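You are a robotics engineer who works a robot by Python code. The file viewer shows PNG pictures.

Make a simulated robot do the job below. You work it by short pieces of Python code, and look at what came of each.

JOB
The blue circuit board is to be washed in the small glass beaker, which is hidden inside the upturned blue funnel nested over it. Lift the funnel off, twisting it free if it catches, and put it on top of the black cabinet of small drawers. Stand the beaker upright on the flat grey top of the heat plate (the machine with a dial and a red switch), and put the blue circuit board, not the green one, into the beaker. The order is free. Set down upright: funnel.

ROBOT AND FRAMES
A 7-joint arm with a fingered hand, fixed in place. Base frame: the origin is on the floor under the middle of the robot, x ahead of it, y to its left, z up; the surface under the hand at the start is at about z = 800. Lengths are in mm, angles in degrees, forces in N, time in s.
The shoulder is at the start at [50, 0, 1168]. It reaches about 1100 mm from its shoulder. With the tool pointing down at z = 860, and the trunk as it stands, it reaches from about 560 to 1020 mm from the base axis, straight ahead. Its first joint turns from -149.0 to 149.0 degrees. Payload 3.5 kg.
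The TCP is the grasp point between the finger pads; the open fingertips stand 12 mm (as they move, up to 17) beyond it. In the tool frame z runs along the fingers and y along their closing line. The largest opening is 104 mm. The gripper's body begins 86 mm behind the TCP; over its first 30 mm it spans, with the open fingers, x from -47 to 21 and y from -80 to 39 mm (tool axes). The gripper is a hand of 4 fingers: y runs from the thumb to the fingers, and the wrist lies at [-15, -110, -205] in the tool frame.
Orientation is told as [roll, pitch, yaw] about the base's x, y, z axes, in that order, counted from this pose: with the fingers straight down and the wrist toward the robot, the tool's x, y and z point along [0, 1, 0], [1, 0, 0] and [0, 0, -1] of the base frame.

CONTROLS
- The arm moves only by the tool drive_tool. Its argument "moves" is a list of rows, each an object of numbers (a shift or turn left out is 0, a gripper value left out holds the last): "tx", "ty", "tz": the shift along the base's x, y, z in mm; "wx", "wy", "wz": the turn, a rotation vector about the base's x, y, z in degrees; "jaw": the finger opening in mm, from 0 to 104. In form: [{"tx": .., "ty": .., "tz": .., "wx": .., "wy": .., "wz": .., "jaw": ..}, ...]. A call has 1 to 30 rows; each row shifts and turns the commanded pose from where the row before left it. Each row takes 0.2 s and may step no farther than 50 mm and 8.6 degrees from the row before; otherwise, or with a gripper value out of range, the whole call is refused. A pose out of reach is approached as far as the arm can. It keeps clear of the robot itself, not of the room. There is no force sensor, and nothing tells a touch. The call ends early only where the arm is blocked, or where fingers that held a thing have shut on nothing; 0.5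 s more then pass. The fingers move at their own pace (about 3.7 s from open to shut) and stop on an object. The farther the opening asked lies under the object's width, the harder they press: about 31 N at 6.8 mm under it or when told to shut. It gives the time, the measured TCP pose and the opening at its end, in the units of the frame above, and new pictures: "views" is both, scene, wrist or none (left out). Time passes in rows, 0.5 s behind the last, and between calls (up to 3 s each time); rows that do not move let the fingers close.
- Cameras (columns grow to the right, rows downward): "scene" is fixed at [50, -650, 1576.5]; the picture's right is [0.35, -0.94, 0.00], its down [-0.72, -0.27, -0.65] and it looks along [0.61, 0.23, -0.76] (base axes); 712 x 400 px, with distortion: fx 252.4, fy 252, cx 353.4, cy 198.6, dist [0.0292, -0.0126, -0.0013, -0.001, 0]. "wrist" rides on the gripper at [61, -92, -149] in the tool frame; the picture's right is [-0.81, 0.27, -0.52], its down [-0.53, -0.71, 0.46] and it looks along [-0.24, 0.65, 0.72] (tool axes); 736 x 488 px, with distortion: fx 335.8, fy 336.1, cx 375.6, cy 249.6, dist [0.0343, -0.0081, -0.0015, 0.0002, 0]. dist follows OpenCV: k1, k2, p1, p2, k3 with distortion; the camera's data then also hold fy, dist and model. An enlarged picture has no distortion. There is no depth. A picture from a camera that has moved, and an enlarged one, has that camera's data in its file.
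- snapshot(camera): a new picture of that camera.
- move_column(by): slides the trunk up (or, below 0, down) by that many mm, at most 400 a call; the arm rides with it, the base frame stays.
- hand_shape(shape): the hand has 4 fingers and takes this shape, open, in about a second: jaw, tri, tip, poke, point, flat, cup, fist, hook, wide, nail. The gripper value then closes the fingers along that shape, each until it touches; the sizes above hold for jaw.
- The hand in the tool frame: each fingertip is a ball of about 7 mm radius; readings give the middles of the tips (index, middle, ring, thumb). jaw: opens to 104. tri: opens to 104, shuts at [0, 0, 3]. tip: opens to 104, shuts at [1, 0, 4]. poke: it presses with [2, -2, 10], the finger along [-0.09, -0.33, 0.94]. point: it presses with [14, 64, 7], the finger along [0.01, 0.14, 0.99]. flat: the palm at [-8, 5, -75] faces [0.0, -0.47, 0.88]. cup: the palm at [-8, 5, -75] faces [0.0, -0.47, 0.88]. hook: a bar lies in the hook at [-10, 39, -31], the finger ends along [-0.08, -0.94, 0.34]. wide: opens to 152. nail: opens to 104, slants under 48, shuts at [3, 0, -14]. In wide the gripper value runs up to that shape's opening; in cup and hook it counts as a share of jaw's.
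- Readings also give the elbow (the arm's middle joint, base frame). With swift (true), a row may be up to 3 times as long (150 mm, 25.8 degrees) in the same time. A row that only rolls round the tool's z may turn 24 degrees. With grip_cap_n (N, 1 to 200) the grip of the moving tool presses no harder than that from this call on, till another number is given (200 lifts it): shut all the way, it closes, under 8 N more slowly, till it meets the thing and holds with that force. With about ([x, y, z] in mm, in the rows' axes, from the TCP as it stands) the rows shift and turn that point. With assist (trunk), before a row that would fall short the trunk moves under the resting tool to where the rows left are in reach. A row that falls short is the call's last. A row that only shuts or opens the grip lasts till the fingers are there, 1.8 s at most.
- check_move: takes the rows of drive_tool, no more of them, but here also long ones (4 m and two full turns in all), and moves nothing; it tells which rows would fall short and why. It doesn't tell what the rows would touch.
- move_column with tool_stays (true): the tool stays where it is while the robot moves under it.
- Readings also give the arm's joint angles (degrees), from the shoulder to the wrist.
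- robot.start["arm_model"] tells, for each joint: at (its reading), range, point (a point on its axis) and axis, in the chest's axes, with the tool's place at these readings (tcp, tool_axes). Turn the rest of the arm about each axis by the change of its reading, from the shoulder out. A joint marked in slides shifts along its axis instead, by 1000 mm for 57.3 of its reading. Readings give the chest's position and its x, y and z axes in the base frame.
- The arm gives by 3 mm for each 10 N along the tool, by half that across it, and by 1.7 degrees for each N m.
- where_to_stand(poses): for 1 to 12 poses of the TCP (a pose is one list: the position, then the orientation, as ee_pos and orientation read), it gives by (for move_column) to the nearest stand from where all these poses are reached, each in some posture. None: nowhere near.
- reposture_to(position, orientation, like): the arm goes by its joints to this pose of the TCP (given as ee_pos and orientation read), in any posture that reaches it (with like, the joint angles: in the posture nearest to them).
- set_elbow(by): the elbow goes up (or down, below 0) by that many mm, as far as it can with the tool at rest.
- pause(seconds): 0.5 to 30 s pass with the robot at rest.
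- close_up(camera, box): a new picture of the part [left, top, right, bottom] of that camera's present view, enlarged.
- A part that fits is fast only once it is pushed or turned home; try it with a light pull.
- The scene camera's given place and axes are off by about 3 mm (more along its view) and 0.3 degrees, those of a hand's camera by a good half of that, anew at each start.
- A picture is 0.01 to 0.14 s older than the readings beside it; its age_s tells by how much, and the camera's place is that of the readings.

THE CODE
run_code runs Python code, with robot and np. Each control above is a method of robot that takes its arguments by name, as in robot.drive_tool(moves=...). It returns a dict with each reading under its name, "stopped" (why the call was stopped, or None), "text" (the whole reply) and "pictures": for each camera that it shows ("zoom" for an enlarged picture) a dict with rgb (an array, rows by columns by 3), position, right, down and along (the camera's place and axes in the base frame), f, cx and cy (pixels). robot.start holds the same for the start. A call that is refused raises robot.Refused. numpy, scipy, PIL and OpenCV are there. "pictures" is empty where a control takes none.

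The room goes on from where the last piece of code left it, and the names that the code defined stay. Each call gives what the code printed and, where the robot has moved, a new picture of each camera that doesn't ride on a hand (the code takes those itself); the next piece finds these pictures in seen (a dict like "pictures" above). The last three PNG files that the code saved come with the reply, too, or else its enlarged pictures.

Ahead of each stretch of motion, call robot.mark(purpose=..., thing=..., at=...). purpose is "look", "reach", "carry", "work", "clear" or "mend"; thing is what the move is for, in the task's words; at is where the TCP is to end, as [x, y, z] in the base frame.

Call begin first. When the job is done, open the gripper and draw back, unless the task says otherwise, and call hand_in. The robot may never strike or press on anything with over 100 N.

Request:
begin()

```text
The code runs in /workdir/runs/start0.
clock: 0.0
ee_pos: [580.9, -275.4, 1252.8]
orientation: [0.0, 0.0, 0.0]
width: 103.9
shape: jaw
fingertips: [[6.6, 57.7, 2.3], [-12.0, 58.7, 3.8], [-28.1, 59.2, 0.7], [-0.3, -59.8, 2.2]]
joint angles: [34.6, 119.6, 5.4, 5.4, 20.0, -87.9, -29.6]
elbow: [399.4, -240.7, 1406.9]
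trunk travel left (down, up): [-653.0, 57.0]
chest position: [-1.1, -0.2, 1167.0]
chest axes: [[1.0, 0.0, 0.0005], [0.0, 1.0, 0.0], [-0.0005, 0.0, 1.0]]
at 0 s; pictures: scene
```

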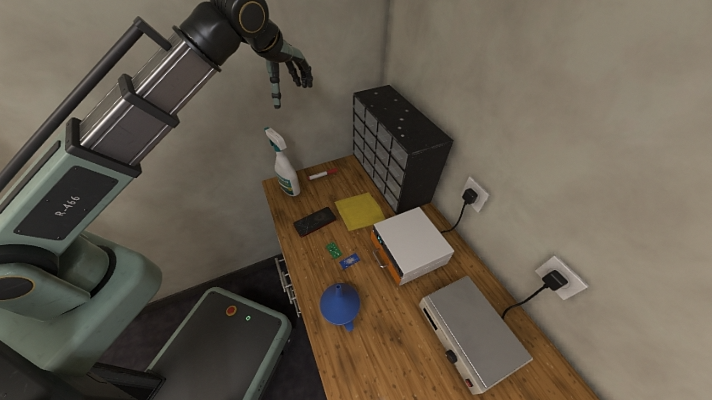

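```python
print(robot.start.keys())
print(robot.start['arm_model'])
from PIL import Image
def save(p,name,scale=1):
    im=Image.fromarray(p['rgb'])
    if scale!=1: im=im.resize((int(im.width*scale),int(im.height*scale)),Image.LANCZOS)
    im.save(name)
s=robot.snapshot(camera='scene'); S0=s['pictures']['scene']
print({k:v for k,v in S0.items() if k!='rgb'})
w=robot.snapshot(camera='wrist'); W0=w['pictures']['wrist']
print({k:v for k,v in W0.items() if k!='rgb'})
z=robot.close_up(camera='scene',box=[290,230,410,350]); Z1=z['pictures']['zoom']
print({k:v for k,v in Z1.items() if k!='rgb'},Z1['rgb'].shape)
save(S0,'s.png',2);save(W0,'w.png',2);save(Z1,'z.png')
```

```text
dict_keys(['stopped', 'text', 'clock', 'ee_pos', 'orientation', 'width', 'shape', 'fingertips', 'joint angles', 'elbow', 'trunk travel left (down, up)', 'chest position', 'chest axes', 'pictures', 'arm_model'])
{'at': [34.58, 119.6, 5.4, 5.4, 19.98, -87.91, -29.59], 'range': [[-147.0, 147.0], [38.0, 138.0], [0.0, 14.0], [0.0, 14.0], [-164.0, 164.0], [-115.0, 115.0], [-172.0, 172.0]], 'point': [[50.5, 0.0, -129.4], [50.6, 0.0, 0.6], [318.6, -184.6, 185.3], [400.3, -241.0, 241.6], [400.3, -241.0, 241.6], [472.0, -290.3, 291.0], [511.0, -290.3, 239.1]], 'axis': [[-0.0005, 0.0, -1.0], [-0.5675, -0.8234, 0.0003], [0.7162, -0.4935, 0.4935], [0.7162, -0.4935, 0.4935], [0.7162, -0.4935, 0.4935], [-0.3946, -0.8696, -0.2969], [0.6014, -0.0001, -0.7989]], 'slides': [False, False, True, True, False, False, False], 'tcp': [582.3, -275.3, 85.7], 'tool_axes': [[0.0001, 1.0, -0.0001], [1.0, -0.0001, -0.0005], [-0.0005, -0.0001, -1.0]]}
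{'position': array([  50. , -650. , 1576.5]), 'right': array([ 0.3499, -0.9368,  0.    ]), 'down': array([-0.7151, -0.2671, -0.6459]), 'along': array([ 0.6051,  0.226 , -0.7634]), 'f': 252.4, 'cx': 353.4, 'cy': 198.6, 'fy': 252.0, 'dist': array([ 0.0292, -0.0126, -0.0013, -0.001 ,  0.    ]), 'model': 'radial', 'age_s': 0.131}
{'position': array([ 489.6, -213.6, 1403.1]), 'right': array([ 0.2747, -0.8109,  0.5167]), 'down': array([-0.7132, -0.5323, -0.4561]), 'along': array([ 0.6449, -0.2432, -0.7246]), 'f': 335.8, 'cx': 375.6, 'cy': 249.6, 'fy': 336.1, 'dist': array([ 0.0343, -0.0081, -0.0015,  0.0002,  0.    ]), 'model': 'radial', 'age_s': 0.103}
{'position': array([  50. , -650. , 1576.5]), 'right': array([ 0.3499, -0.9368,  0.    ]), 'down': array([-0.7151, -0.2671, -0.6459]), 'along': array([ 0.6051,  0.226 , -0.7634]), 'f': 841.7, 'cx': 367.0, 'cy': -104.8, 'age_s': 0.131} (398, 712, 3)
at 0 s; pictures: s.png, w.png, z.png
```

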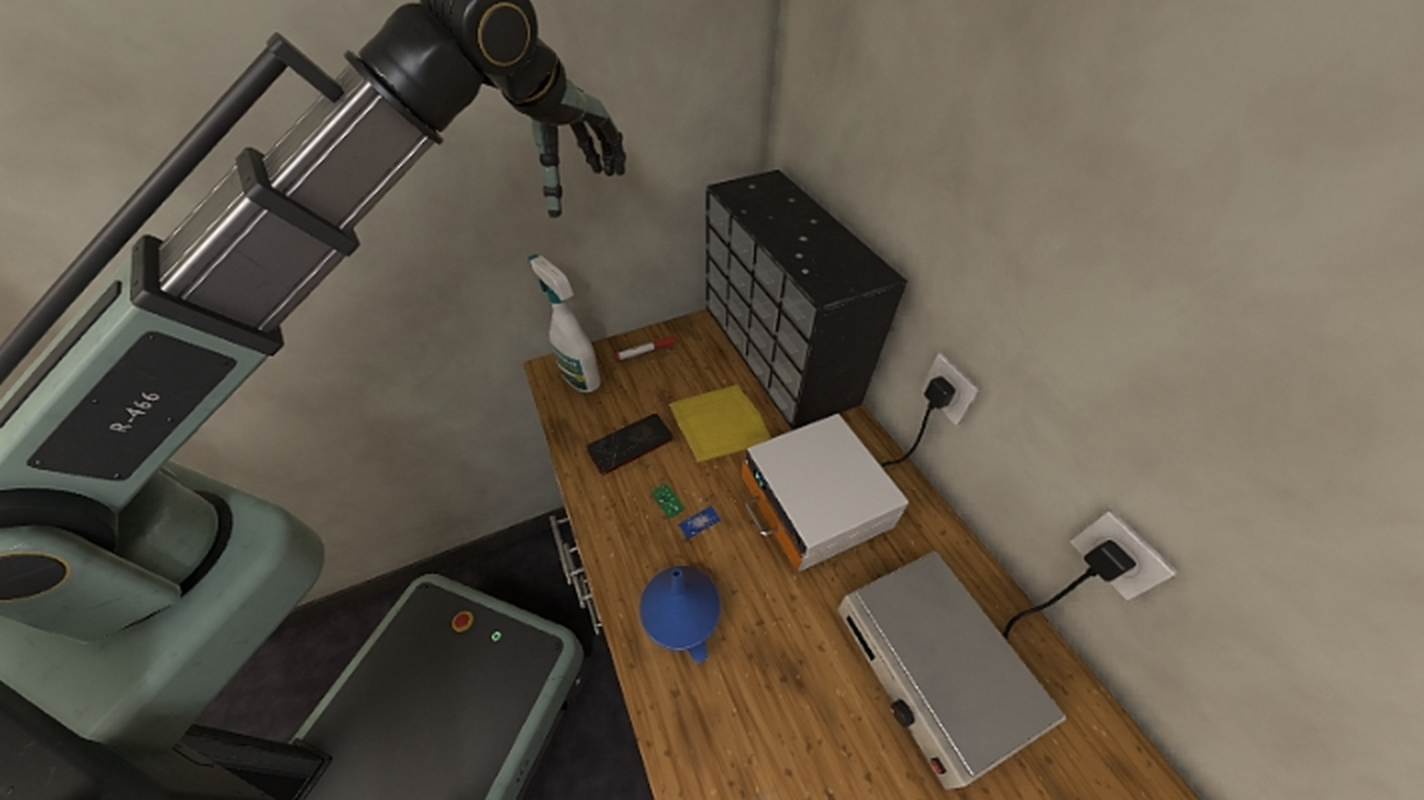

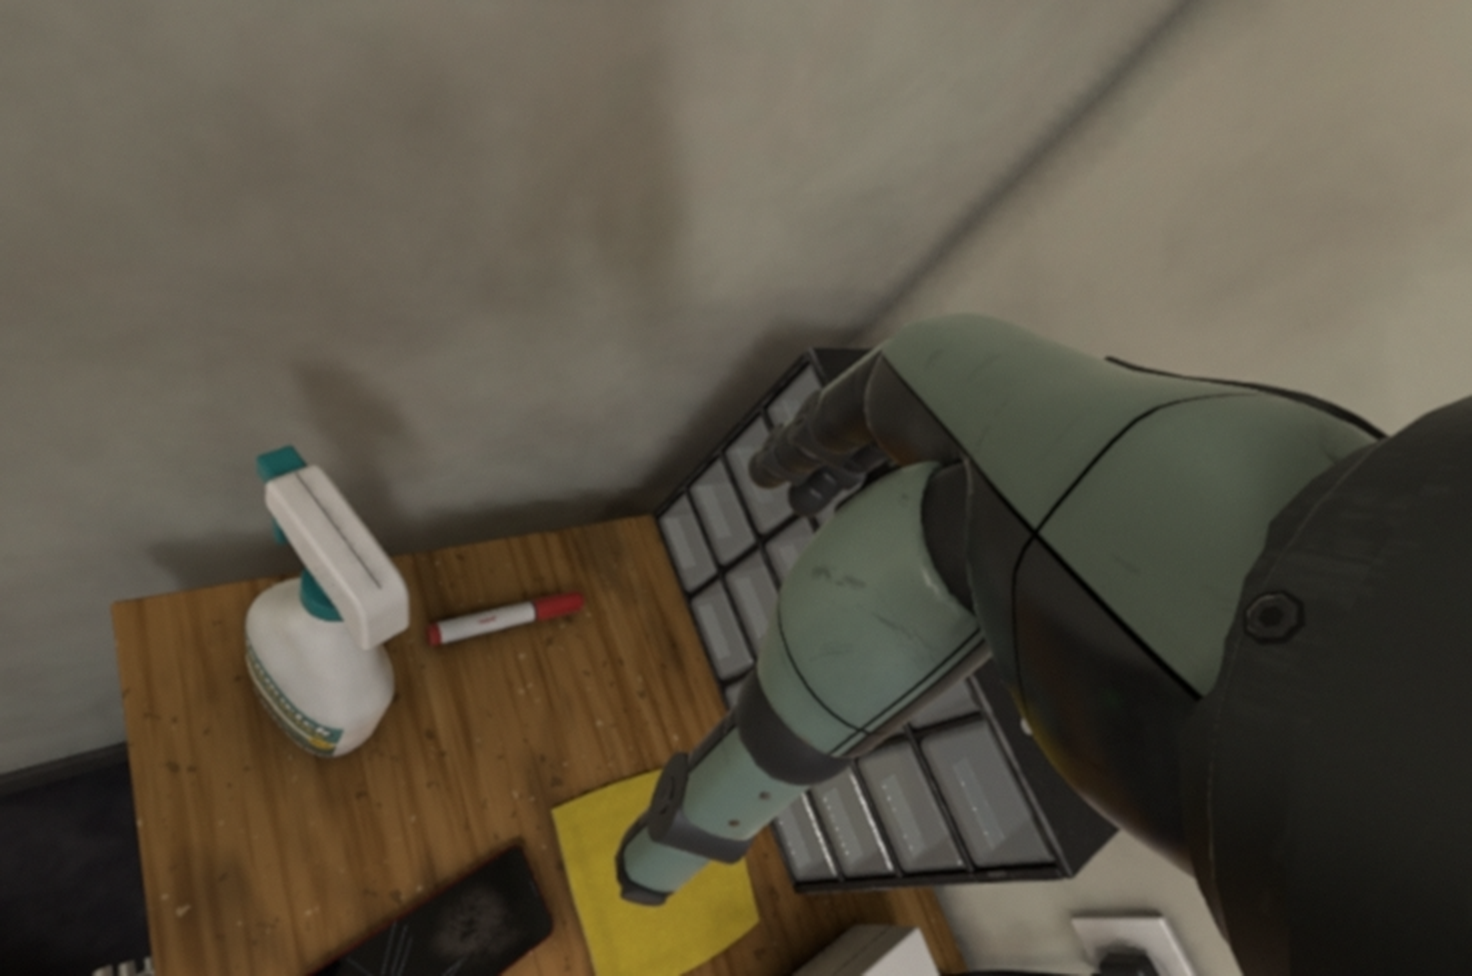

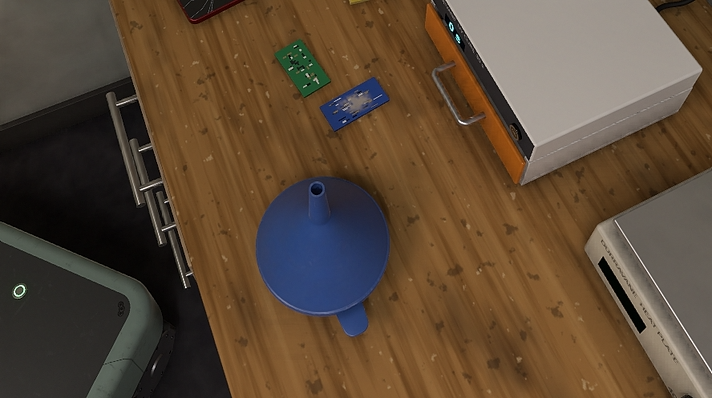

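```python
import cv2
def ray(p,u,v):
    if 'dist' in p and p.get('dist') is not None:
        K=np.array([[p['f'],0,p['cx']],[0,p.get('fy',p['f']),p['cy']],[0,0,1]])
        x,y=cv2.undistortPoints(np.array([[[u,v]]],float),K,np.array(p['dist'],float))[0,0]
    else:
        x=(u-p['cx'])/p['f']; y=(v-p['cy'])/p.get('fy',p['f'])
    d=p['along']+x*p['right']+y*p['down']
    return np.array(p['position'],float),d/np.linalg.norm(d)
def onz(p,u,v,z):
    o,d=ray(p,u,v); return o+d*(z-o[2])/d[2]
def proj(p,P):
    P=np.atleast_2d(np.array(P,float))-p['position']
    c=np.stack([P@p['right'],P@p['down'],P@p['along']],1)
    K=np.array([[p['f'],0,p['cx']],[0,p.get('fy',p['f']),p['cy']],[0,0,1]])
    dist=np.array(p['dist'],float) if p.get('dist') is not None else np.zeros(5)
    return cv2.projectPoints(c,np.zeros(3),np.zeros(3),K,dist)[0][:,0]
def tri(obs):
    A=np.zeros((3,3));b=np.zeros(3);R=[]
    for p,u,v in obs:
        o,d=ray(p,u,v);M=np.eye(3)-np.outer(d,d);A+=M;b+=M@o;R.append((o,M))
    X=np.linalg.solve(A,b)
    return X,[round(float(np.linalg.norm(M@(X-o))),1) for o,M in R]
def zoom(cam,box):
    return robot.close_up(camera=cam,box=box)['pictures']['zoom']
np.set_printoptions(precision=1,suppress=True)
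ZF=zoom('scene',[290,275,397,337]);save(ZF,'a.png',2)
ZB=zoom('scene',[305,235,385,280]);save(ZB,'b.png',2)
ZC=zoom('scene',[290,75,530,220]);save(ZC,'c.png',2)
for q in (ZF,ZB,ZC): print(q['f'],q['cx'],q['cy'],q['rgb'].shape)
```

```text
1631.4 419.2 -493.3 (398, 712, 3)
2231.3 429.7 -321.7 (398, 712, 3)
696.3 201.6 338.4 (398, 712, 3)
at 0 s; pictures: a.png, b.png, c.png
```

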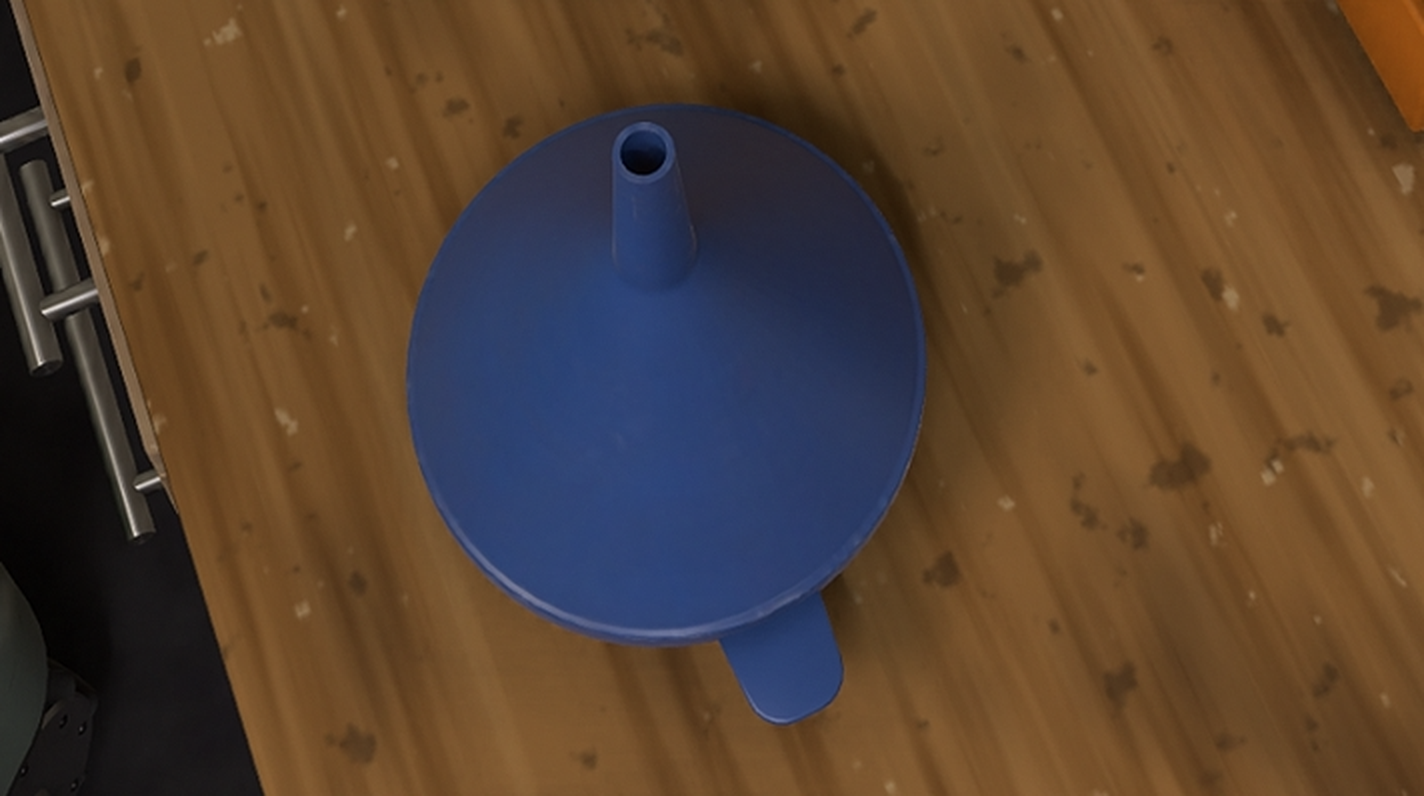

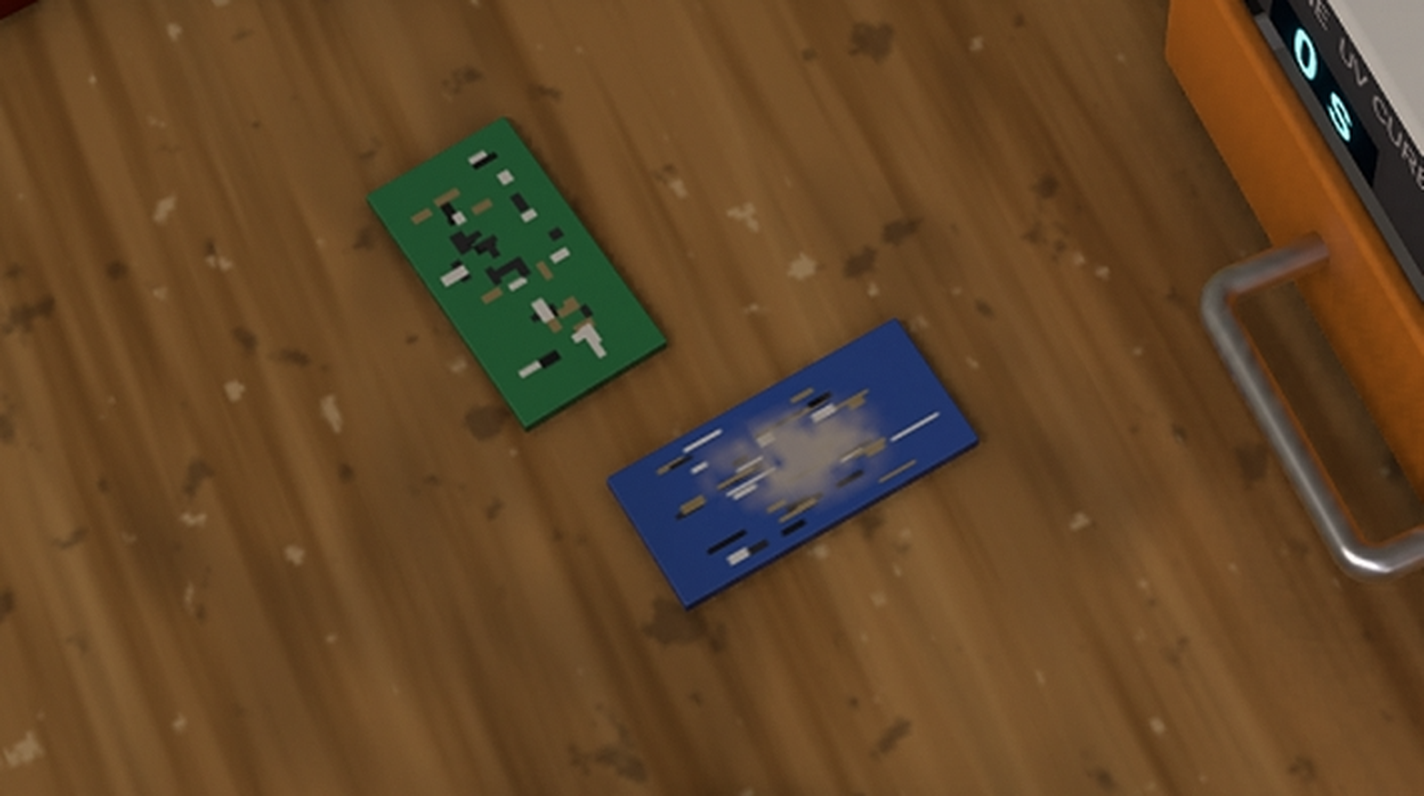

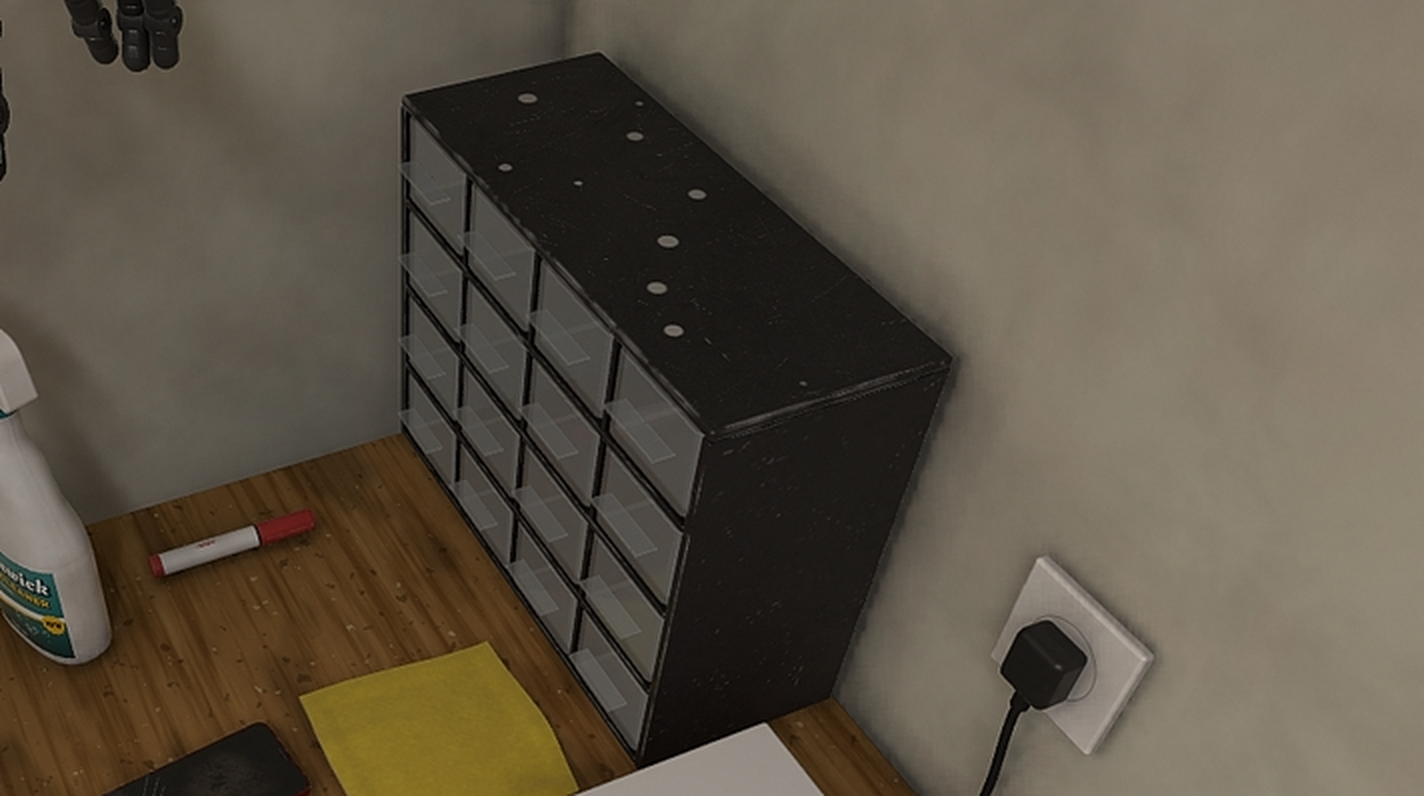

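```python
def h(p,U,V,s=2): return (p,(U+.5)/s-.5,(V+.5)/s-.5)
print('cloth corner',tri([h(ZC,300,697),h(W0,552,809)]))
print('table corner',tri([h(S0,524,362),h(W0,112,603)]))
print('marker end',tri([h(ZC,314,519),h(W0,583,602)]))
print('cab bottom far',tri([h(ZC,402,433),h(W0,655,516)]))
print('cab bottom near',tri([h(ZC,640,767),h(W0,797,892)]))
print('cab top far',tri([h(ZC,403,96),h(W0,808,348)]))
print('cab top near',tri([h(ZC,708,432),h(W0,1068,878)]))
ZH=zoom('scene',[370,270,590,400]);save(ZH,'a.png',2)
ZW=zoom('wrist',[250,330,570,488]);save(ZW,'b.png',2)
ZU=zoom('scene',[330,195,500,295]);save(ZU,'c.png',2)
```

```text
cloth corner (array([ 624.5, -353.4,  794.2]), [1.7, 1.7])
table corner (array([626.8,  -9.1, 790.9]), [3.3, 3.3])
marker end (array([ 796.1, -293.2,  799.9]), [1.0, 1.0])
cab bottom far (array([ 933.8, -318.7,  790.3]), [0.6, 0.6])
cab bottom near (array([ 650.3, -601.1,  793.7]), [0.9, 0.9])
cab top far (array([ 938.6, -317.3, 1090.1]), [0.6, 0.6])
cab top near (array([ 648.5, -598.9, 1093.6]), [1.2, 1.2])
at 0 s; pictures: a.png, b.png, c.png
```

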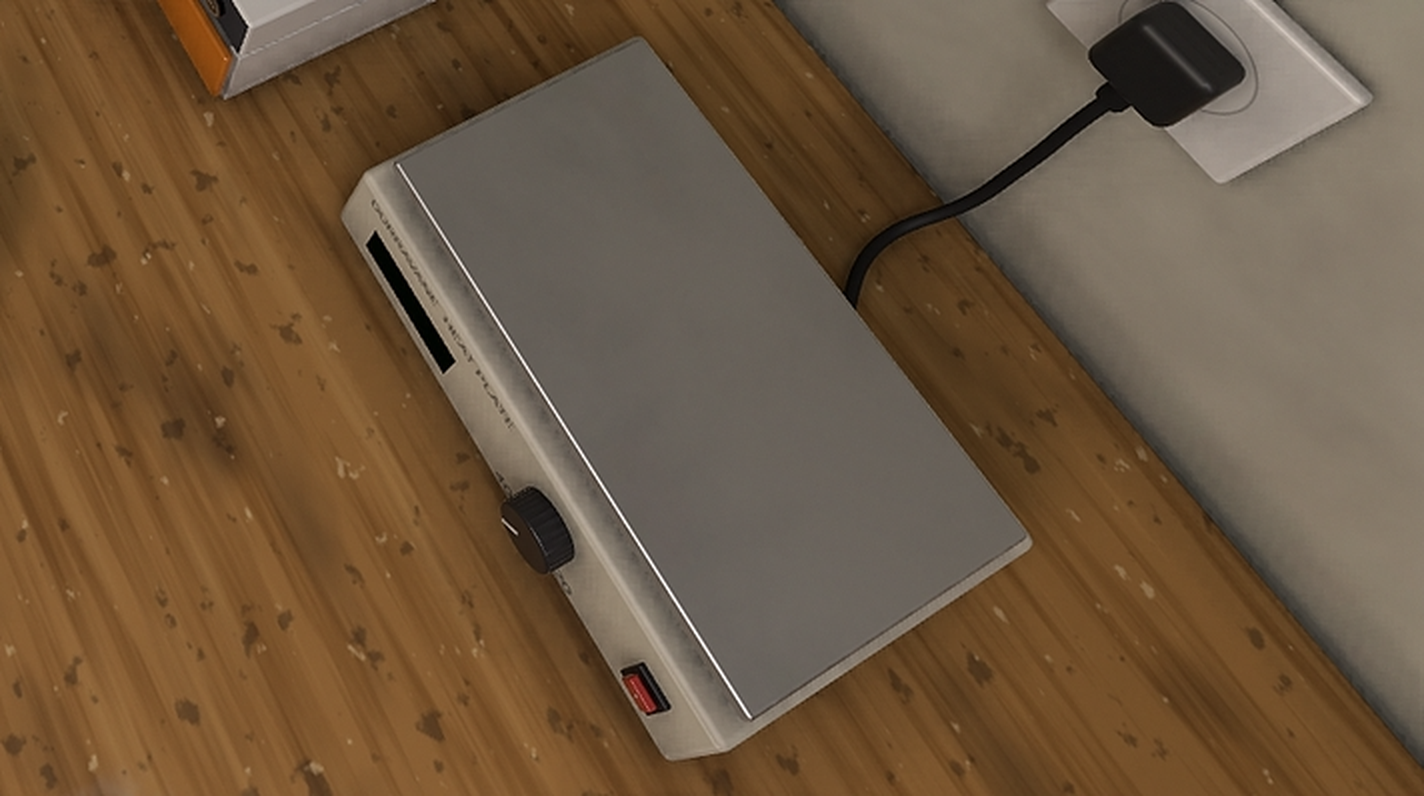

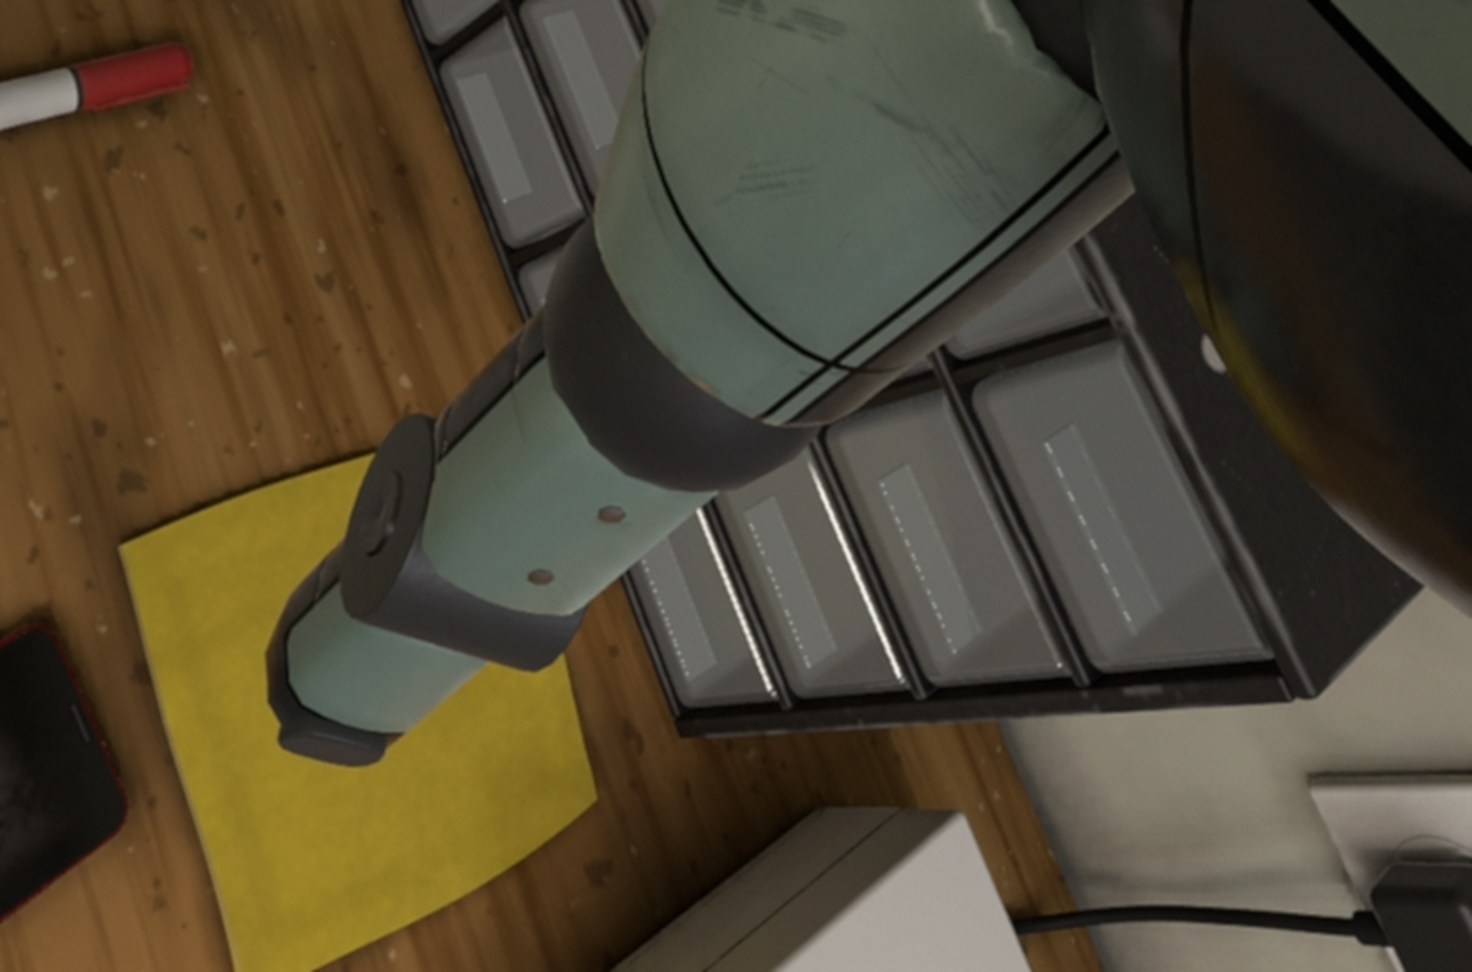

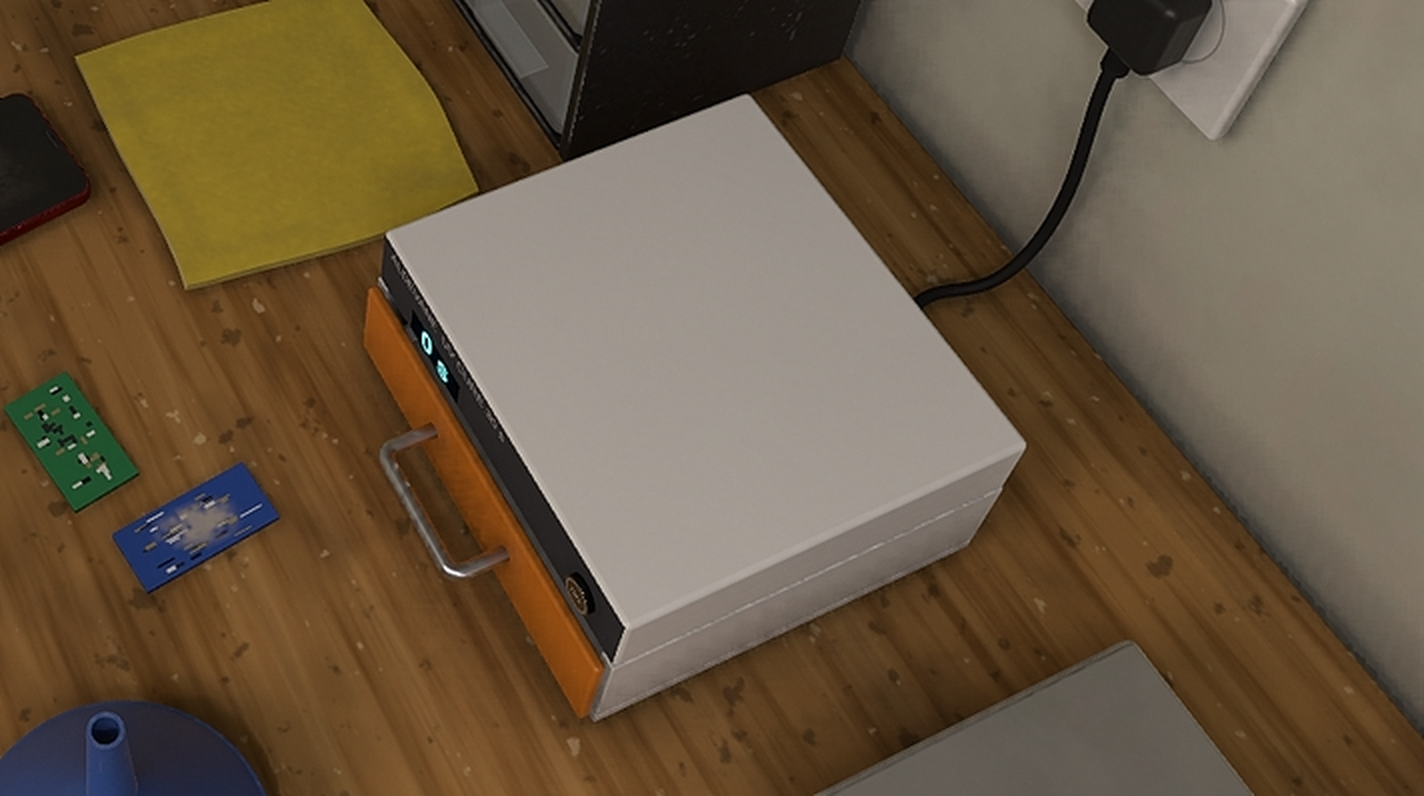

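```python
TZ=795
def oz(p,U,V,z,s=2): return onz(*h(p,U,V,s),z)
print('board');B=[oz(ZB,*q,TZ+2) for q in [(608,481),(896,318),(978,438),(687,605)]];print(np.array(B),np.mean(B,0),[np.linalg.norm(B[i]-B[i-1]) for i in range(4)])
print('green');G=[oz(ZB,*q,TZ+2) for q in [(367,197),(505,116),(666,341),(526,427)]];print(np.array(G))
print('cab top');C=[oz(ZC,*q,1094) for q in [(403,96),(600,52),(952,358),(708,432)]];print(np.array(C),[np.linalg.norm(C[i]-C[i-1]) for i in range(4)])
print('table edge',oz(S0,524,362,TZ),oz(S0,655,798,TZ),'wall',oz(ZH,775,0,TZ),oz(ZH,1423,765,TZ))
print('heat base',oz(ZH,342,215,TZ),oz(ZH,665,758,TZ))
for z in (850,860,870,880):
    print(z,[oz(ZH,*q,z) for q in [(398,163),(640,42),(1028,535),(750,718),(366,172),(725,750)]])
print('uv base',oz(ZU,595,721,TZ),oz(ZU,968,547,TZ))
print(tri([h(ZU,750,95),h(ZW,962,812)]))
for z in (890,900,910): print(z,[oz(ZU,*q,z) for q in [(387,234),(750,95),(1026,444),(626,624)]])
def fitc(P):
    P=np.array(P)[:,:2];A=np.c_[2*P,np.ones(len(P))];s=np.linalg.lstsq(A,(P**2).sum(1),rcond=None)[0]
    r=np.sqrt(s[2]+s[0]**2+s[1]**2);return s[:2],r,np.abs(np.linalg.norm(P-s[:2],axis=1)-r).max()
rim=[(407,380),(430,265),(500,163),(580,118),(670,103),(770,124),(860,190),(915,290),(926,360),(905,470),(850,555),(760,615),(660,635),(560,612),(470,537),(420,450)]
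for z in (795,805,815,825,835,845,855): print(z,fitc([oz(ZF,*q,z) for q in rim]))
for z in (900,910,920,930,940,950,960,970,980): print(z,oz(ZF,644,152,z),np.linalg.norm(oz(ZF,613,152,z)-oz(ZF,675,152,z)))
for z in (860,870,880,890,900,910,920): print(z,oz(ZF,655,250,z),np.linalg.norm(oz(ZF,613,250,z)-oz(ZF,697,250,z)))
print('tab',oz(ZF,805,715,800),oz(ZF,722,640,800),oz(ZF,820,595,800))
```

```text
board
[[ 391.1 -471.9  797. ]
 [ 442.1 -511.   797. ]
 [ 423.8 -534.3  797. ]
 [ 373.3 -495.1  797. ]] [ 407.6 -503.1  797. ] [np.float64(29.234901183243114), np.float64(64.27130116912355), np.float64(29.59512146034468), np.float64(63.95199403250442)]
green
[[ 430.4 -404.1  797. ]
 [ 456.8 -422.3  797. ]
 [ 422.  -471.2  797. ]
 [ 395.9 -453.   797. ]]
cab top
[[ 932.8 -319.8 1094. ]
 [1044.3 -432.  1094. ]
 [ 761.1 -714.  1094. ]
 [ 649.8 -599.2 1094. ]] [np.float64(397.73658652958176), np.float64(158.23221284916687), np.float64(399.6555467303075), np.float64(159.87892084774032)]
table edge [625.8 -15.1 795. ] [  54.6 -581.5  795. ] wall [ 540.3 -941.3  795. ] [  289.4 -1190.9   795. ]
heat base [ 349.6 -746.9  795. ] [ 186.1 -908.1  795. ]
850 [array([ 360.7, -759.8,  850. ]), array([ 460. , -859.9,  850. ]), array([  301.3, -1021.3,   850. ]), array([ 200.2, -919.1,  850. ]), array([ 351.4, -746.7,  850. ]), array([ 186.8, -910.7,  850. ])]
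860 [array([ 356.4, -758.3,  860. ]), array([ 454.4, -857. ,  860. ]), array([  297.8, -1016.2,   860. ]), array([ 198.1, -915.4,  860. ]), array([ 347.3, -745.4,  860. ]), array([ 184.9, -907.1,  860. ])]
870 [array([ 352.1, -756.8,  870. ]), array([ 448.7, -854.1,  870. ]), array([  294.4, -1011.1,   870. ]), array([ 196. , -911.7,  870. ]), array([ 343.1, -744.1,  870. ]), array([ 183.1, -903.5,  870. ])]
880 [array([ 347.8, -755.3,  880. ]), array([ 443.1, -851.3,  880. ]), array([  290.9, -1006. ,   880. ]), array([ 194., -908.,  880.]), array([ 339. , -742.7,  880. ]), array([ 181.2, -900. ,  880. ])]
uv base [ 385.4 -680.2  795. ] [ 512.2 -808.8  795. ]
(array([ 646.1, -673.6,  880.1]), [1.0, 1.0])
890 [array([ 513.8, -547.6,  890. ]), array([ 638.8, -673.8,  890. ]), array([ 506.8, -804.8,  890. ]), array([ 383. , -678.5,  890. ])]
900 [array([ 507. , -549.1,  900. ]), array([ 630.2, -673.4,  900. ]), array([ 500.2, -802.6,  900. ]), array([ 378.1, -678.1,  900. ])]
910 [array([ 500.3, -550.6,  910. ]), array([ 621.6, -673.1,  910. ]), array([ 493.5, -800.3,  910. ]), array([ 373.3, -677.7,  910. ])]
795 (array([ 272.5, -524.2]), np.float64(60.1138920581382), np.float64(1.4526310488703373))
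805 (array([ 269.6, -525.8]), np.float64(59.34468038752711), np.float64(1.434043319517457))
815 (array([ 266.8, -527.4]), np.float64(58.57546871691717), np.float64(1.4154555901647967))
825 (array([ 264., -529.]), np.float64(57.8062570463064), np.float64(1.396867860812506))
835 (array([ 261.1, -530.6]), np.float64(57.03704537569782), np.float64(1.3782801314619064))
845 (array([ 258.3, -532.3]), np.float64(56.26783370508739), np.float64(1.3596924021088839))
855 (array([ 255.4, -533.9]), np.float64(55.4986220344808), np.float64(1.341104672759684))
900 [ 279.1 -520.8  900. ] 13.002028731389194
910 [ 275.7 -522.7  910. ] 12.809833184731598
920 [ 272.3 -524.6  920. ] 12.617637638073896
930 [ 268.9 -526.6  930. ] 12.425442091416299
940 [ 265.5 -528.5  940. ] 12.233246544758684
950 [ 262.1 -530.4  950. ] 12.04105099810096
960 [ 258.7 -532.3  960. ] 11.848855451443384
970 [ 255.4 -534.2  970. ] 11.656659904785641
980 [ 252.  -536.1  980. ] 11.464464358128161
860 [ 273.5 -523.8  860. ] 18.298185288646604
870 [ 270.4 -525.5  870. ] 18.042802381617385
880 [ 267.3 -527.3  880. ] 17.78741947458806
890 [ 264.1 -529.   890. ] 17.53203656755882
900 [ 261.  -530.8  900. ] 17.276653660529472
910 [ 257.9 -532.6  910. ] 17.02127075350027
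920 [ 254.8 -534.3  920. ] 16.765887846470935
tab [ 211.4 -581.9  800. ] [ 219.  -559.5  800. ] [ 235.1 -576.4  800. ]
at 0 s; pictures: none, as the robot has not moved
```

```python
from scipy.spatial.transform import Rotation as Rot, Slerp
from scipy.interpolate import PchipInterpolator
R0=np.array([[0,1,0],[1,0,0],[0,0,-1.]]).T
def Rm(o): return Rot.from_euler('xyz',o,degrees=True).as_matrix()@R0
def ori(R): return Rot.from_matrix(R@R0.T).as_euler('xyz',degrees=True)
st={'p':np.array(robot.start['ee_pos'],float),'R':Rm(robot.start['orientation']),'jaw':104.}
def show(r):
    for k in ('stopped','clock','ee_pos','orientation','width','fingertips','joint angles','elbow','trunk travel left (down, up)'):
        if k in r: print(k,':',r[k] if not isinstance(r[k],np.ndarray) else r[k].tolist())
def plan(wps,v=42,w=7.5,blend=40,ease=2.0,start=None):
    """wps: list of (pos, R or None, jaw or None); corners rounded, eased ends"""
    s0=start or st
    P=[s0['p']];Rs=[s0['R']];J=[s0['jaw']]
    for p,R,j in wps:
        P.append(np.array(p,float));Rs.append(Rs[-1] if R is None else R);J.append(J[-1] if j is None else j)
    T=[0]
    for i in range(1,len(P)):
        a=np.degrees(Rot.from_matrix(Rs[i]@Rs[i-1].T).magnitude())
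        T.append(T[-1]+max(np.linalg.norm(P[i]-P[i-1])/v,a/w,1e-3))
    T=np.array(T);P=np.array(P);sl=Slerp(T,Rot.from_matrix(np.array(Rs)))
    def at(t):
        b=min(blend/v,t,T[-1]-t);ts=np.clip(t+np.linspace(-b,b,21),0,T[-1])
        return np.array([np.interp(ts,T,P[:,k]).mean() for k in range(3)]),sl(ts).mean().as_matrix(),float(np.interp(t,T,J))
    n=int(np.ceil(T[-1]+ease))
    tt=(np.arange(n*20)+.5)/20;sp=np.minimum(1,np.minimum(tt,n-tt)/max(ease,1e-6));cs=np.r_[0,np.cumsum(sp)][::20];cs=cs/cs[-1]*T[-1]
    poses=[at(min(t,T[-1])) for t in cs];rows=[]
    for a,b in zip(poses[:-1],poses[1:]):
        d=b[0]-a[0];rv=Rot.from_matrix(b[1]@a[1].T).as_rotvec(degrees=True)
        rows.append(dict(tx=float(d[0]),ty=float(d[1]),tz=float(d[2]),wx=float(rv[0]),wy=float(rv[1]),wz=float(rv[2]),jaw=round(b[2],2)))
    return rows,poses
def go(wps,views='none',**kw):
    extra={k:kw.pop(k) for k in ('grip_cap_n','assist') if k in kw}
    rows,poses=plan(wps,**kw)
    assert len(rows)<=30,len(rows)
    r=robot.drive_tool(moves=rows,views=views,**extra)
    st['p'],st['R'],st['jaw']=poses[-1]
    show(r);print('aim',st['p'],ori(st['R']))
    if r['stopped'] or np.linalg.norm(np.array(r['ee_pos'])-st['p'])>6: print('!!!',r['text'])
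    return r
print(robot.where_to_stand(poses=[[268,-527,900,0,0,-60],[268,-527,1030,0,0,-60],[765,-598,1200,0,0,-42],[765,-598,1260,0,0,-42],[268,-527,835,0,0,-65],[330,-850,890,0,0,-70],[408,-503,800,0,0,-127],[408,-503,800,0,0,53]])['text'])
print(robot.where_to_stand(poses=[[268,-527,900,0,0,-60],[268,-527,1030,0,0,-60],[765,-598,1200,0,0,-42],[765,-598,1260,0,0,-42],[268,-527,835,0,0,-65],[330,-850,890,0,0,-70]])['text'])
rows,poses=plan([((268,-527,1100),Rm([0,0,-60]),60),((268,-527,1020),None,50),((268,-527,900),None,50)])
print(len(rows),robot.check_move(moves=rows)['text'])
```

```text
by: None
by: None
17 every row is in reach
fingertips at the last pose, as now bent (base frame): [[303.0, -574.0, 898.0], [289.0, -584.0, 897.0], [274.0, -592.0, 901.0], [239.0, -476.0, 899.0]]
at 0 s; pictures: scene
```

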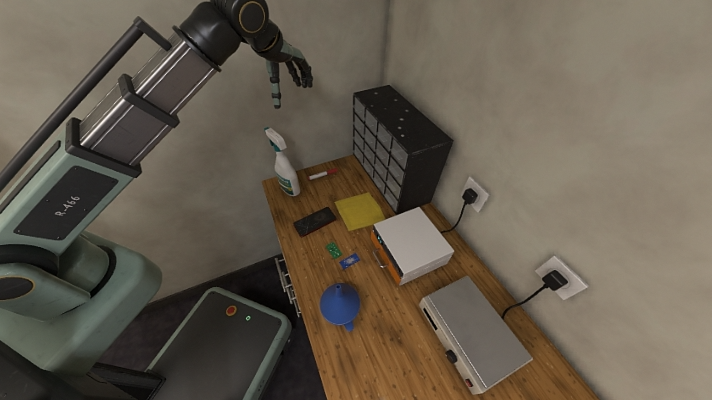

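```python
AM=robot.start['arm_model']
from scipy.optimize import least_squares
CH=np.array(robot.start['chest position']);CA=np.array(robot.start['chest axes']).T
def fk(q,dz=0,pts=False):
    R=np.eye(3);t=np.zeros(3);PP=[]
    for i in range(7):
        a=np.array(AM['axis'][i]);a=a/np.linalg.norm(a);p=np.array(AM['point'][i]);d=q[i]-AM['at'][i]
        PP.append(CH+CA@(R@p+t)+[0,0,dz])
        if AM['slides'][i]: t=t+R@a*d*1000/57.3
        else:
            Q=Rot.from_rotvec(a*np.radians(d)).as_matrix();t=t+R@(p-Q@p);R=R@Q
    P=CH+CA@(R@np.array(AM['tcp'])+t)+[0,0,dz];RR=CA@R@np.array(AM['tool_axes']).T
    return (P,RR,PP) if pts else (P,RR)
lo,hi=np.array(AM['range']).T
def ik(P,R,q0=None,dz=0,free=True):
    q0=np.array(AM['at'] if q0 is None else q0,float)
    def f(q):
        p,r=fk(q,dz);return np.r_[p-P,200*Rot.from_matrix(r@R.T).as_rotvec(),q[2]-q[3],1e-4*(q-q0)]
    s=least_squares(f,q0) if free else least_squares(f,np.clip(q0,lo+.01,hi-.01),bounds=(lo,hi))
    return s.x,round(float(np.linalg.norm(s.fun)),1),bool(np.all(s.x>=lo)&np.all(s.x<=hi))
print(fk(AM['at'],pts=True))
for ps in [[268,-527,900,0,0,-60],[268,-527,1030,0,0,-60],[765,-598,1200,0,0,-42],[765,-598,1260,0,0,-42],[268,-527,835,0,0,-65],[330,-850,890,0,0,-70],[408,-503,800,0,0,-127],[408,-503,800,0,0,53]]:
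    print(ps,ik(np.array(ps[:3]),Rm(ps[3:])),robot.where_to_stand(poses=[ps])['text'])
```

```text
(array([ 581.2, -275.5, 1253. ]), array([[ 0.,  1.,  0.],
       [ 1., -0., -0.],
       [-0.,  0., -1.]]), [array([  49.5,   -0.2, 1037.6]), array([  49.5,   -0.2, 1167.6]), array([ 317.4, -184.8, 1352.5]), array([ 399.1, -241.2, 1408.8]), array([ 399.1, -241.2, 1408.8]), array([ 470.8, -290.5, 1458.2]), array([ 509.8, -290.5, 1406.4])])
[268, -527, 900, 0, 0, -60] (array([ 71.1,  82.3,   1.9,   1.9,   9.2, -46.2, -15.3]), 0.0, True) by: 0.0
[268, -527, 1030, 0, 0, -60] (array([ 71.1,  98.3,   2. ,   2. ,   7.5, -62. , -12.5]), 0.0, True) by: 0.0
[765, -598, 1200, 0, 0, -42] (array([ 40.6, 106.1,  13. ,  13. ,  -0.9, -69.1,   1.4]), 0.0, True) by: None
[765, -598, 1260, 0, 0, -42] (array([ 40.6, 109.9,  13.6,  13.6,  -0.9, -72.9,   1.3]), 0.0, True) by: None
[268, -527, 835, 0, 0, -65] (array([ 69.9,  74.6,   2.2,   2.2,   4.9, -37.8,  -7.8]), 0.0, True) by: 0.0
[330, -850, 890, 0, 0, -70] (array([ 73.1,  84.7,  11.1,  11.1,   2.5, -47.8,  -4.1]), 0.0, True) by: 0.0
[408, -503, 800, 0, 0, -127] (array([ 44.5,  74.3,   5.8,   5.8, -38.6, -73.1,  93.7]), 0.0, True) by: 0.0
[408, -503, 800, 0, 0, 53] (array([  63.1,   76.4,    8.4,    8.4,   32.8,  -94. , -119. ]), 0.0, True) by: 0.0
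at 0 s; pictures: scene
```

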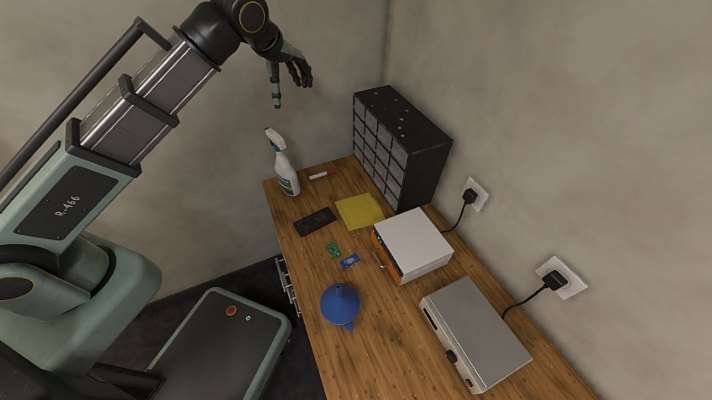

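```python
def longrows(wps,start=None):
    s0=start or st;p,R=s0['p'],s0['R'];rows=[]
    for P,Q in wps:
        d=np.array(P)-p;rv=Rot.from_matrix(Q@R.T).as_rotvec(degrees=True)
        rows.append(dict(tx=float(d[0]),ty=float(d[1]),tz=float(d[2]),wx=float(rv[0]),wy=float(rv[1]),wz=float(rv[2])));p,R=np.array(P,float),Q
    return rows
for pit in (0,-5,-10,-15):
    wps=[((268,-527,910),Rm([0,pit,-60])),((300,-527,1100),Rm([0,pit,-60])),((765,-595,1245),Rm([0,pit,-42])),((765,-595,1205),Rm([0,pit,-42]))]
    print(pit,[ik(np.array(p),R)[0] for p,R in wps])
    print(robot.check_move(moves=longrows(wps))['text'])
    print(robot.where_to_stand(poses=[list(p)+list(ori(R)) for p,R in wps])['text'])
```

```text
0 [array([ 71.1,  83.6,   1.9,   1.9,   9.1, -47.4, -15. ]), array([ 67.4, 106.2,   2.7,   2.7,   4.8, -69.5,  -7.6]), array([ 40.5, 109. ,  13.4,  13.4,  -1. , -72. ,   1.5]), array([ 40.5, 106.5,  13. ,  13. ,  -1. , -69.5,   1.6])]
every row is in reach
fingertips at the last pose, as now bent (base frame): [[813.0, -629.0, 1202.0], [802.0, -643.0, 1201.0], [791.0, -655.0, 1205.0], [722.0, -555.0, 1203.0]]
by: None
-5 [array([ 71.5,  82. ,   1.5,   1.5,  11.7, -41.2, -17.5]), array([ 67.7, 105.5,   2.2,   2.2,   5.7, -63.9,  -8.3]), array([ 40.5, 108.7,  12.8,  12.8,  -1.1, -66.8,   1.6]), array([ 40.5, 106.2,  12.5,  12.5,  -1.1, -64.2,   1.7])]
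every row is in reach
fingertips at the last pose, as now bent (base frame): [[813.0, -629.0, 1208.0], [802.0, -643.0, 1207.0], [791.0, -655.0, 1211.0], [722.0, -556.0, 1198.0]]
by: None
-10 [array([ 72. ,  80.2,   1.1,   1.1,  15.4, -34.8, -21. ]), array([ 68. , 104.6,   1.6,   1.6,   6.9, -58.1,  -9.1]), array([ 40.4, 108.3,  12.3,  12.3,  -1.3, -61.4,   1.7]), array([ 40.4, 105.7,  11.9,  11.9,  -1.4, -58.7,   1.8])]
every row is in reach
fingertips at the last pose, as now bent (base frame): [[813.0, -629.0, 1213.0], [802.0, -642.0, 1212.0], [790.0, -655.0, 1216.0], [723.0, -556.0, 1193.0]]
by: None
-15 [array([ 72.4,  78. ,   0.7,   0.7,  20.9, -28.3, -26.3]), array([ 68.3, 103.5,   1.1,   1.1,   8.3, -52.1, -10.3]), array([ 40.4, 107.8,  11.7,  11.7,  -1.5, -55.8,   1.9]), array([ 40.4, 105.1,  11.4,  11.4,  -1.6, -53.1,   1.9])]
every row is in reach
fingertips at the last pose, as now bent (base frame): [[812.0, -629.0, 1218.0], [802.0, -642.0, 1217.0], [789.0, -654.0, 1221.0], [724.0, -557.0, 1188.0]]
by: 0.0
at 0 s; pictures: scene
```

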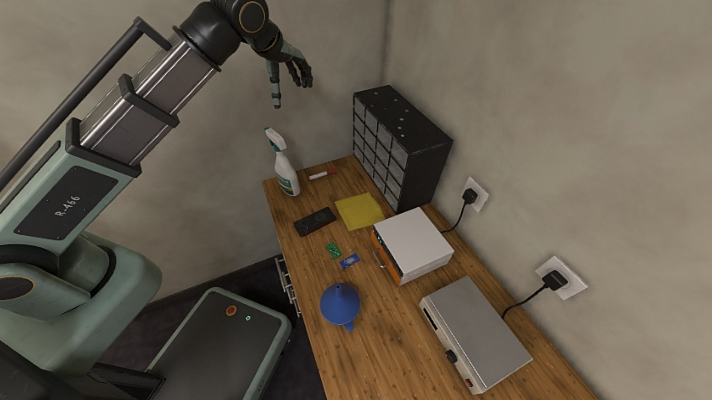

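```python
robot.mark(purpose='reach',thing='blue funnel',at=[268,-527,905])
r=robot.hand_shape(shape='tri');show(r)
r=go([((275,-521,1050),Rm([0,0,-60]),56),((268,-527,1000),None,50)],views='both')
W1=r['pictures']['wrist'];save(W1,'a.png',2)
c=proj(W1,[268,-527,860])[0];print(c)
ZW1=zoom('wrist',[int(c[0]-135),int(min(488-180,c[1]-90)),int(c[0]+135),int(min(488,c[1]+90))]);save(ZW1,'b.png',2)
```

```text
stopped : None
clock : 0.9
ee_pos : [581.0, -275.4, 1252.9]
orientation : [0.0, 0.0, 0.0]
width : 102.0
fingertips : [[8.9, 57.8, 3.1], [-9.0, 58.7, 4.1], [-24.3, -7.0, -50.5], [-0.3, -59.8, 2.2]]
joint angles : [34.6, 119.6, 5.4, 5.4, 20.0, -87.9, -29.6]
elbow : [399.4, -240.7, 1406.9]
trunk travel left (down, up) : [-653.0, 57.0]
stopped : None
clock : 5.1
ee_pos : [270.4, -527.0, 1000.8]
orientation : [0.1, -0.2, -60.0]
width : 50.1
fingertips : [[8.2, 31.7, 3.7], [-9.0, 32.2, 3.8], [-25.1, -6.9, -55.3], [0.3, -33.6, 2.8]]
joint angles : [70.8, 94.7, 1.9, 1.9, 7.6, -58.2, -12.5]
elbow : [172.3, -344.4, 1196.2]
trunk travel left (down, up) : [-653.0, 57.0]
aim [ 268. -527. 1000.] [  0.   0. -60.]
[287.4 369.7]
at 5 s; pictures: scene, a.png, b.png
```

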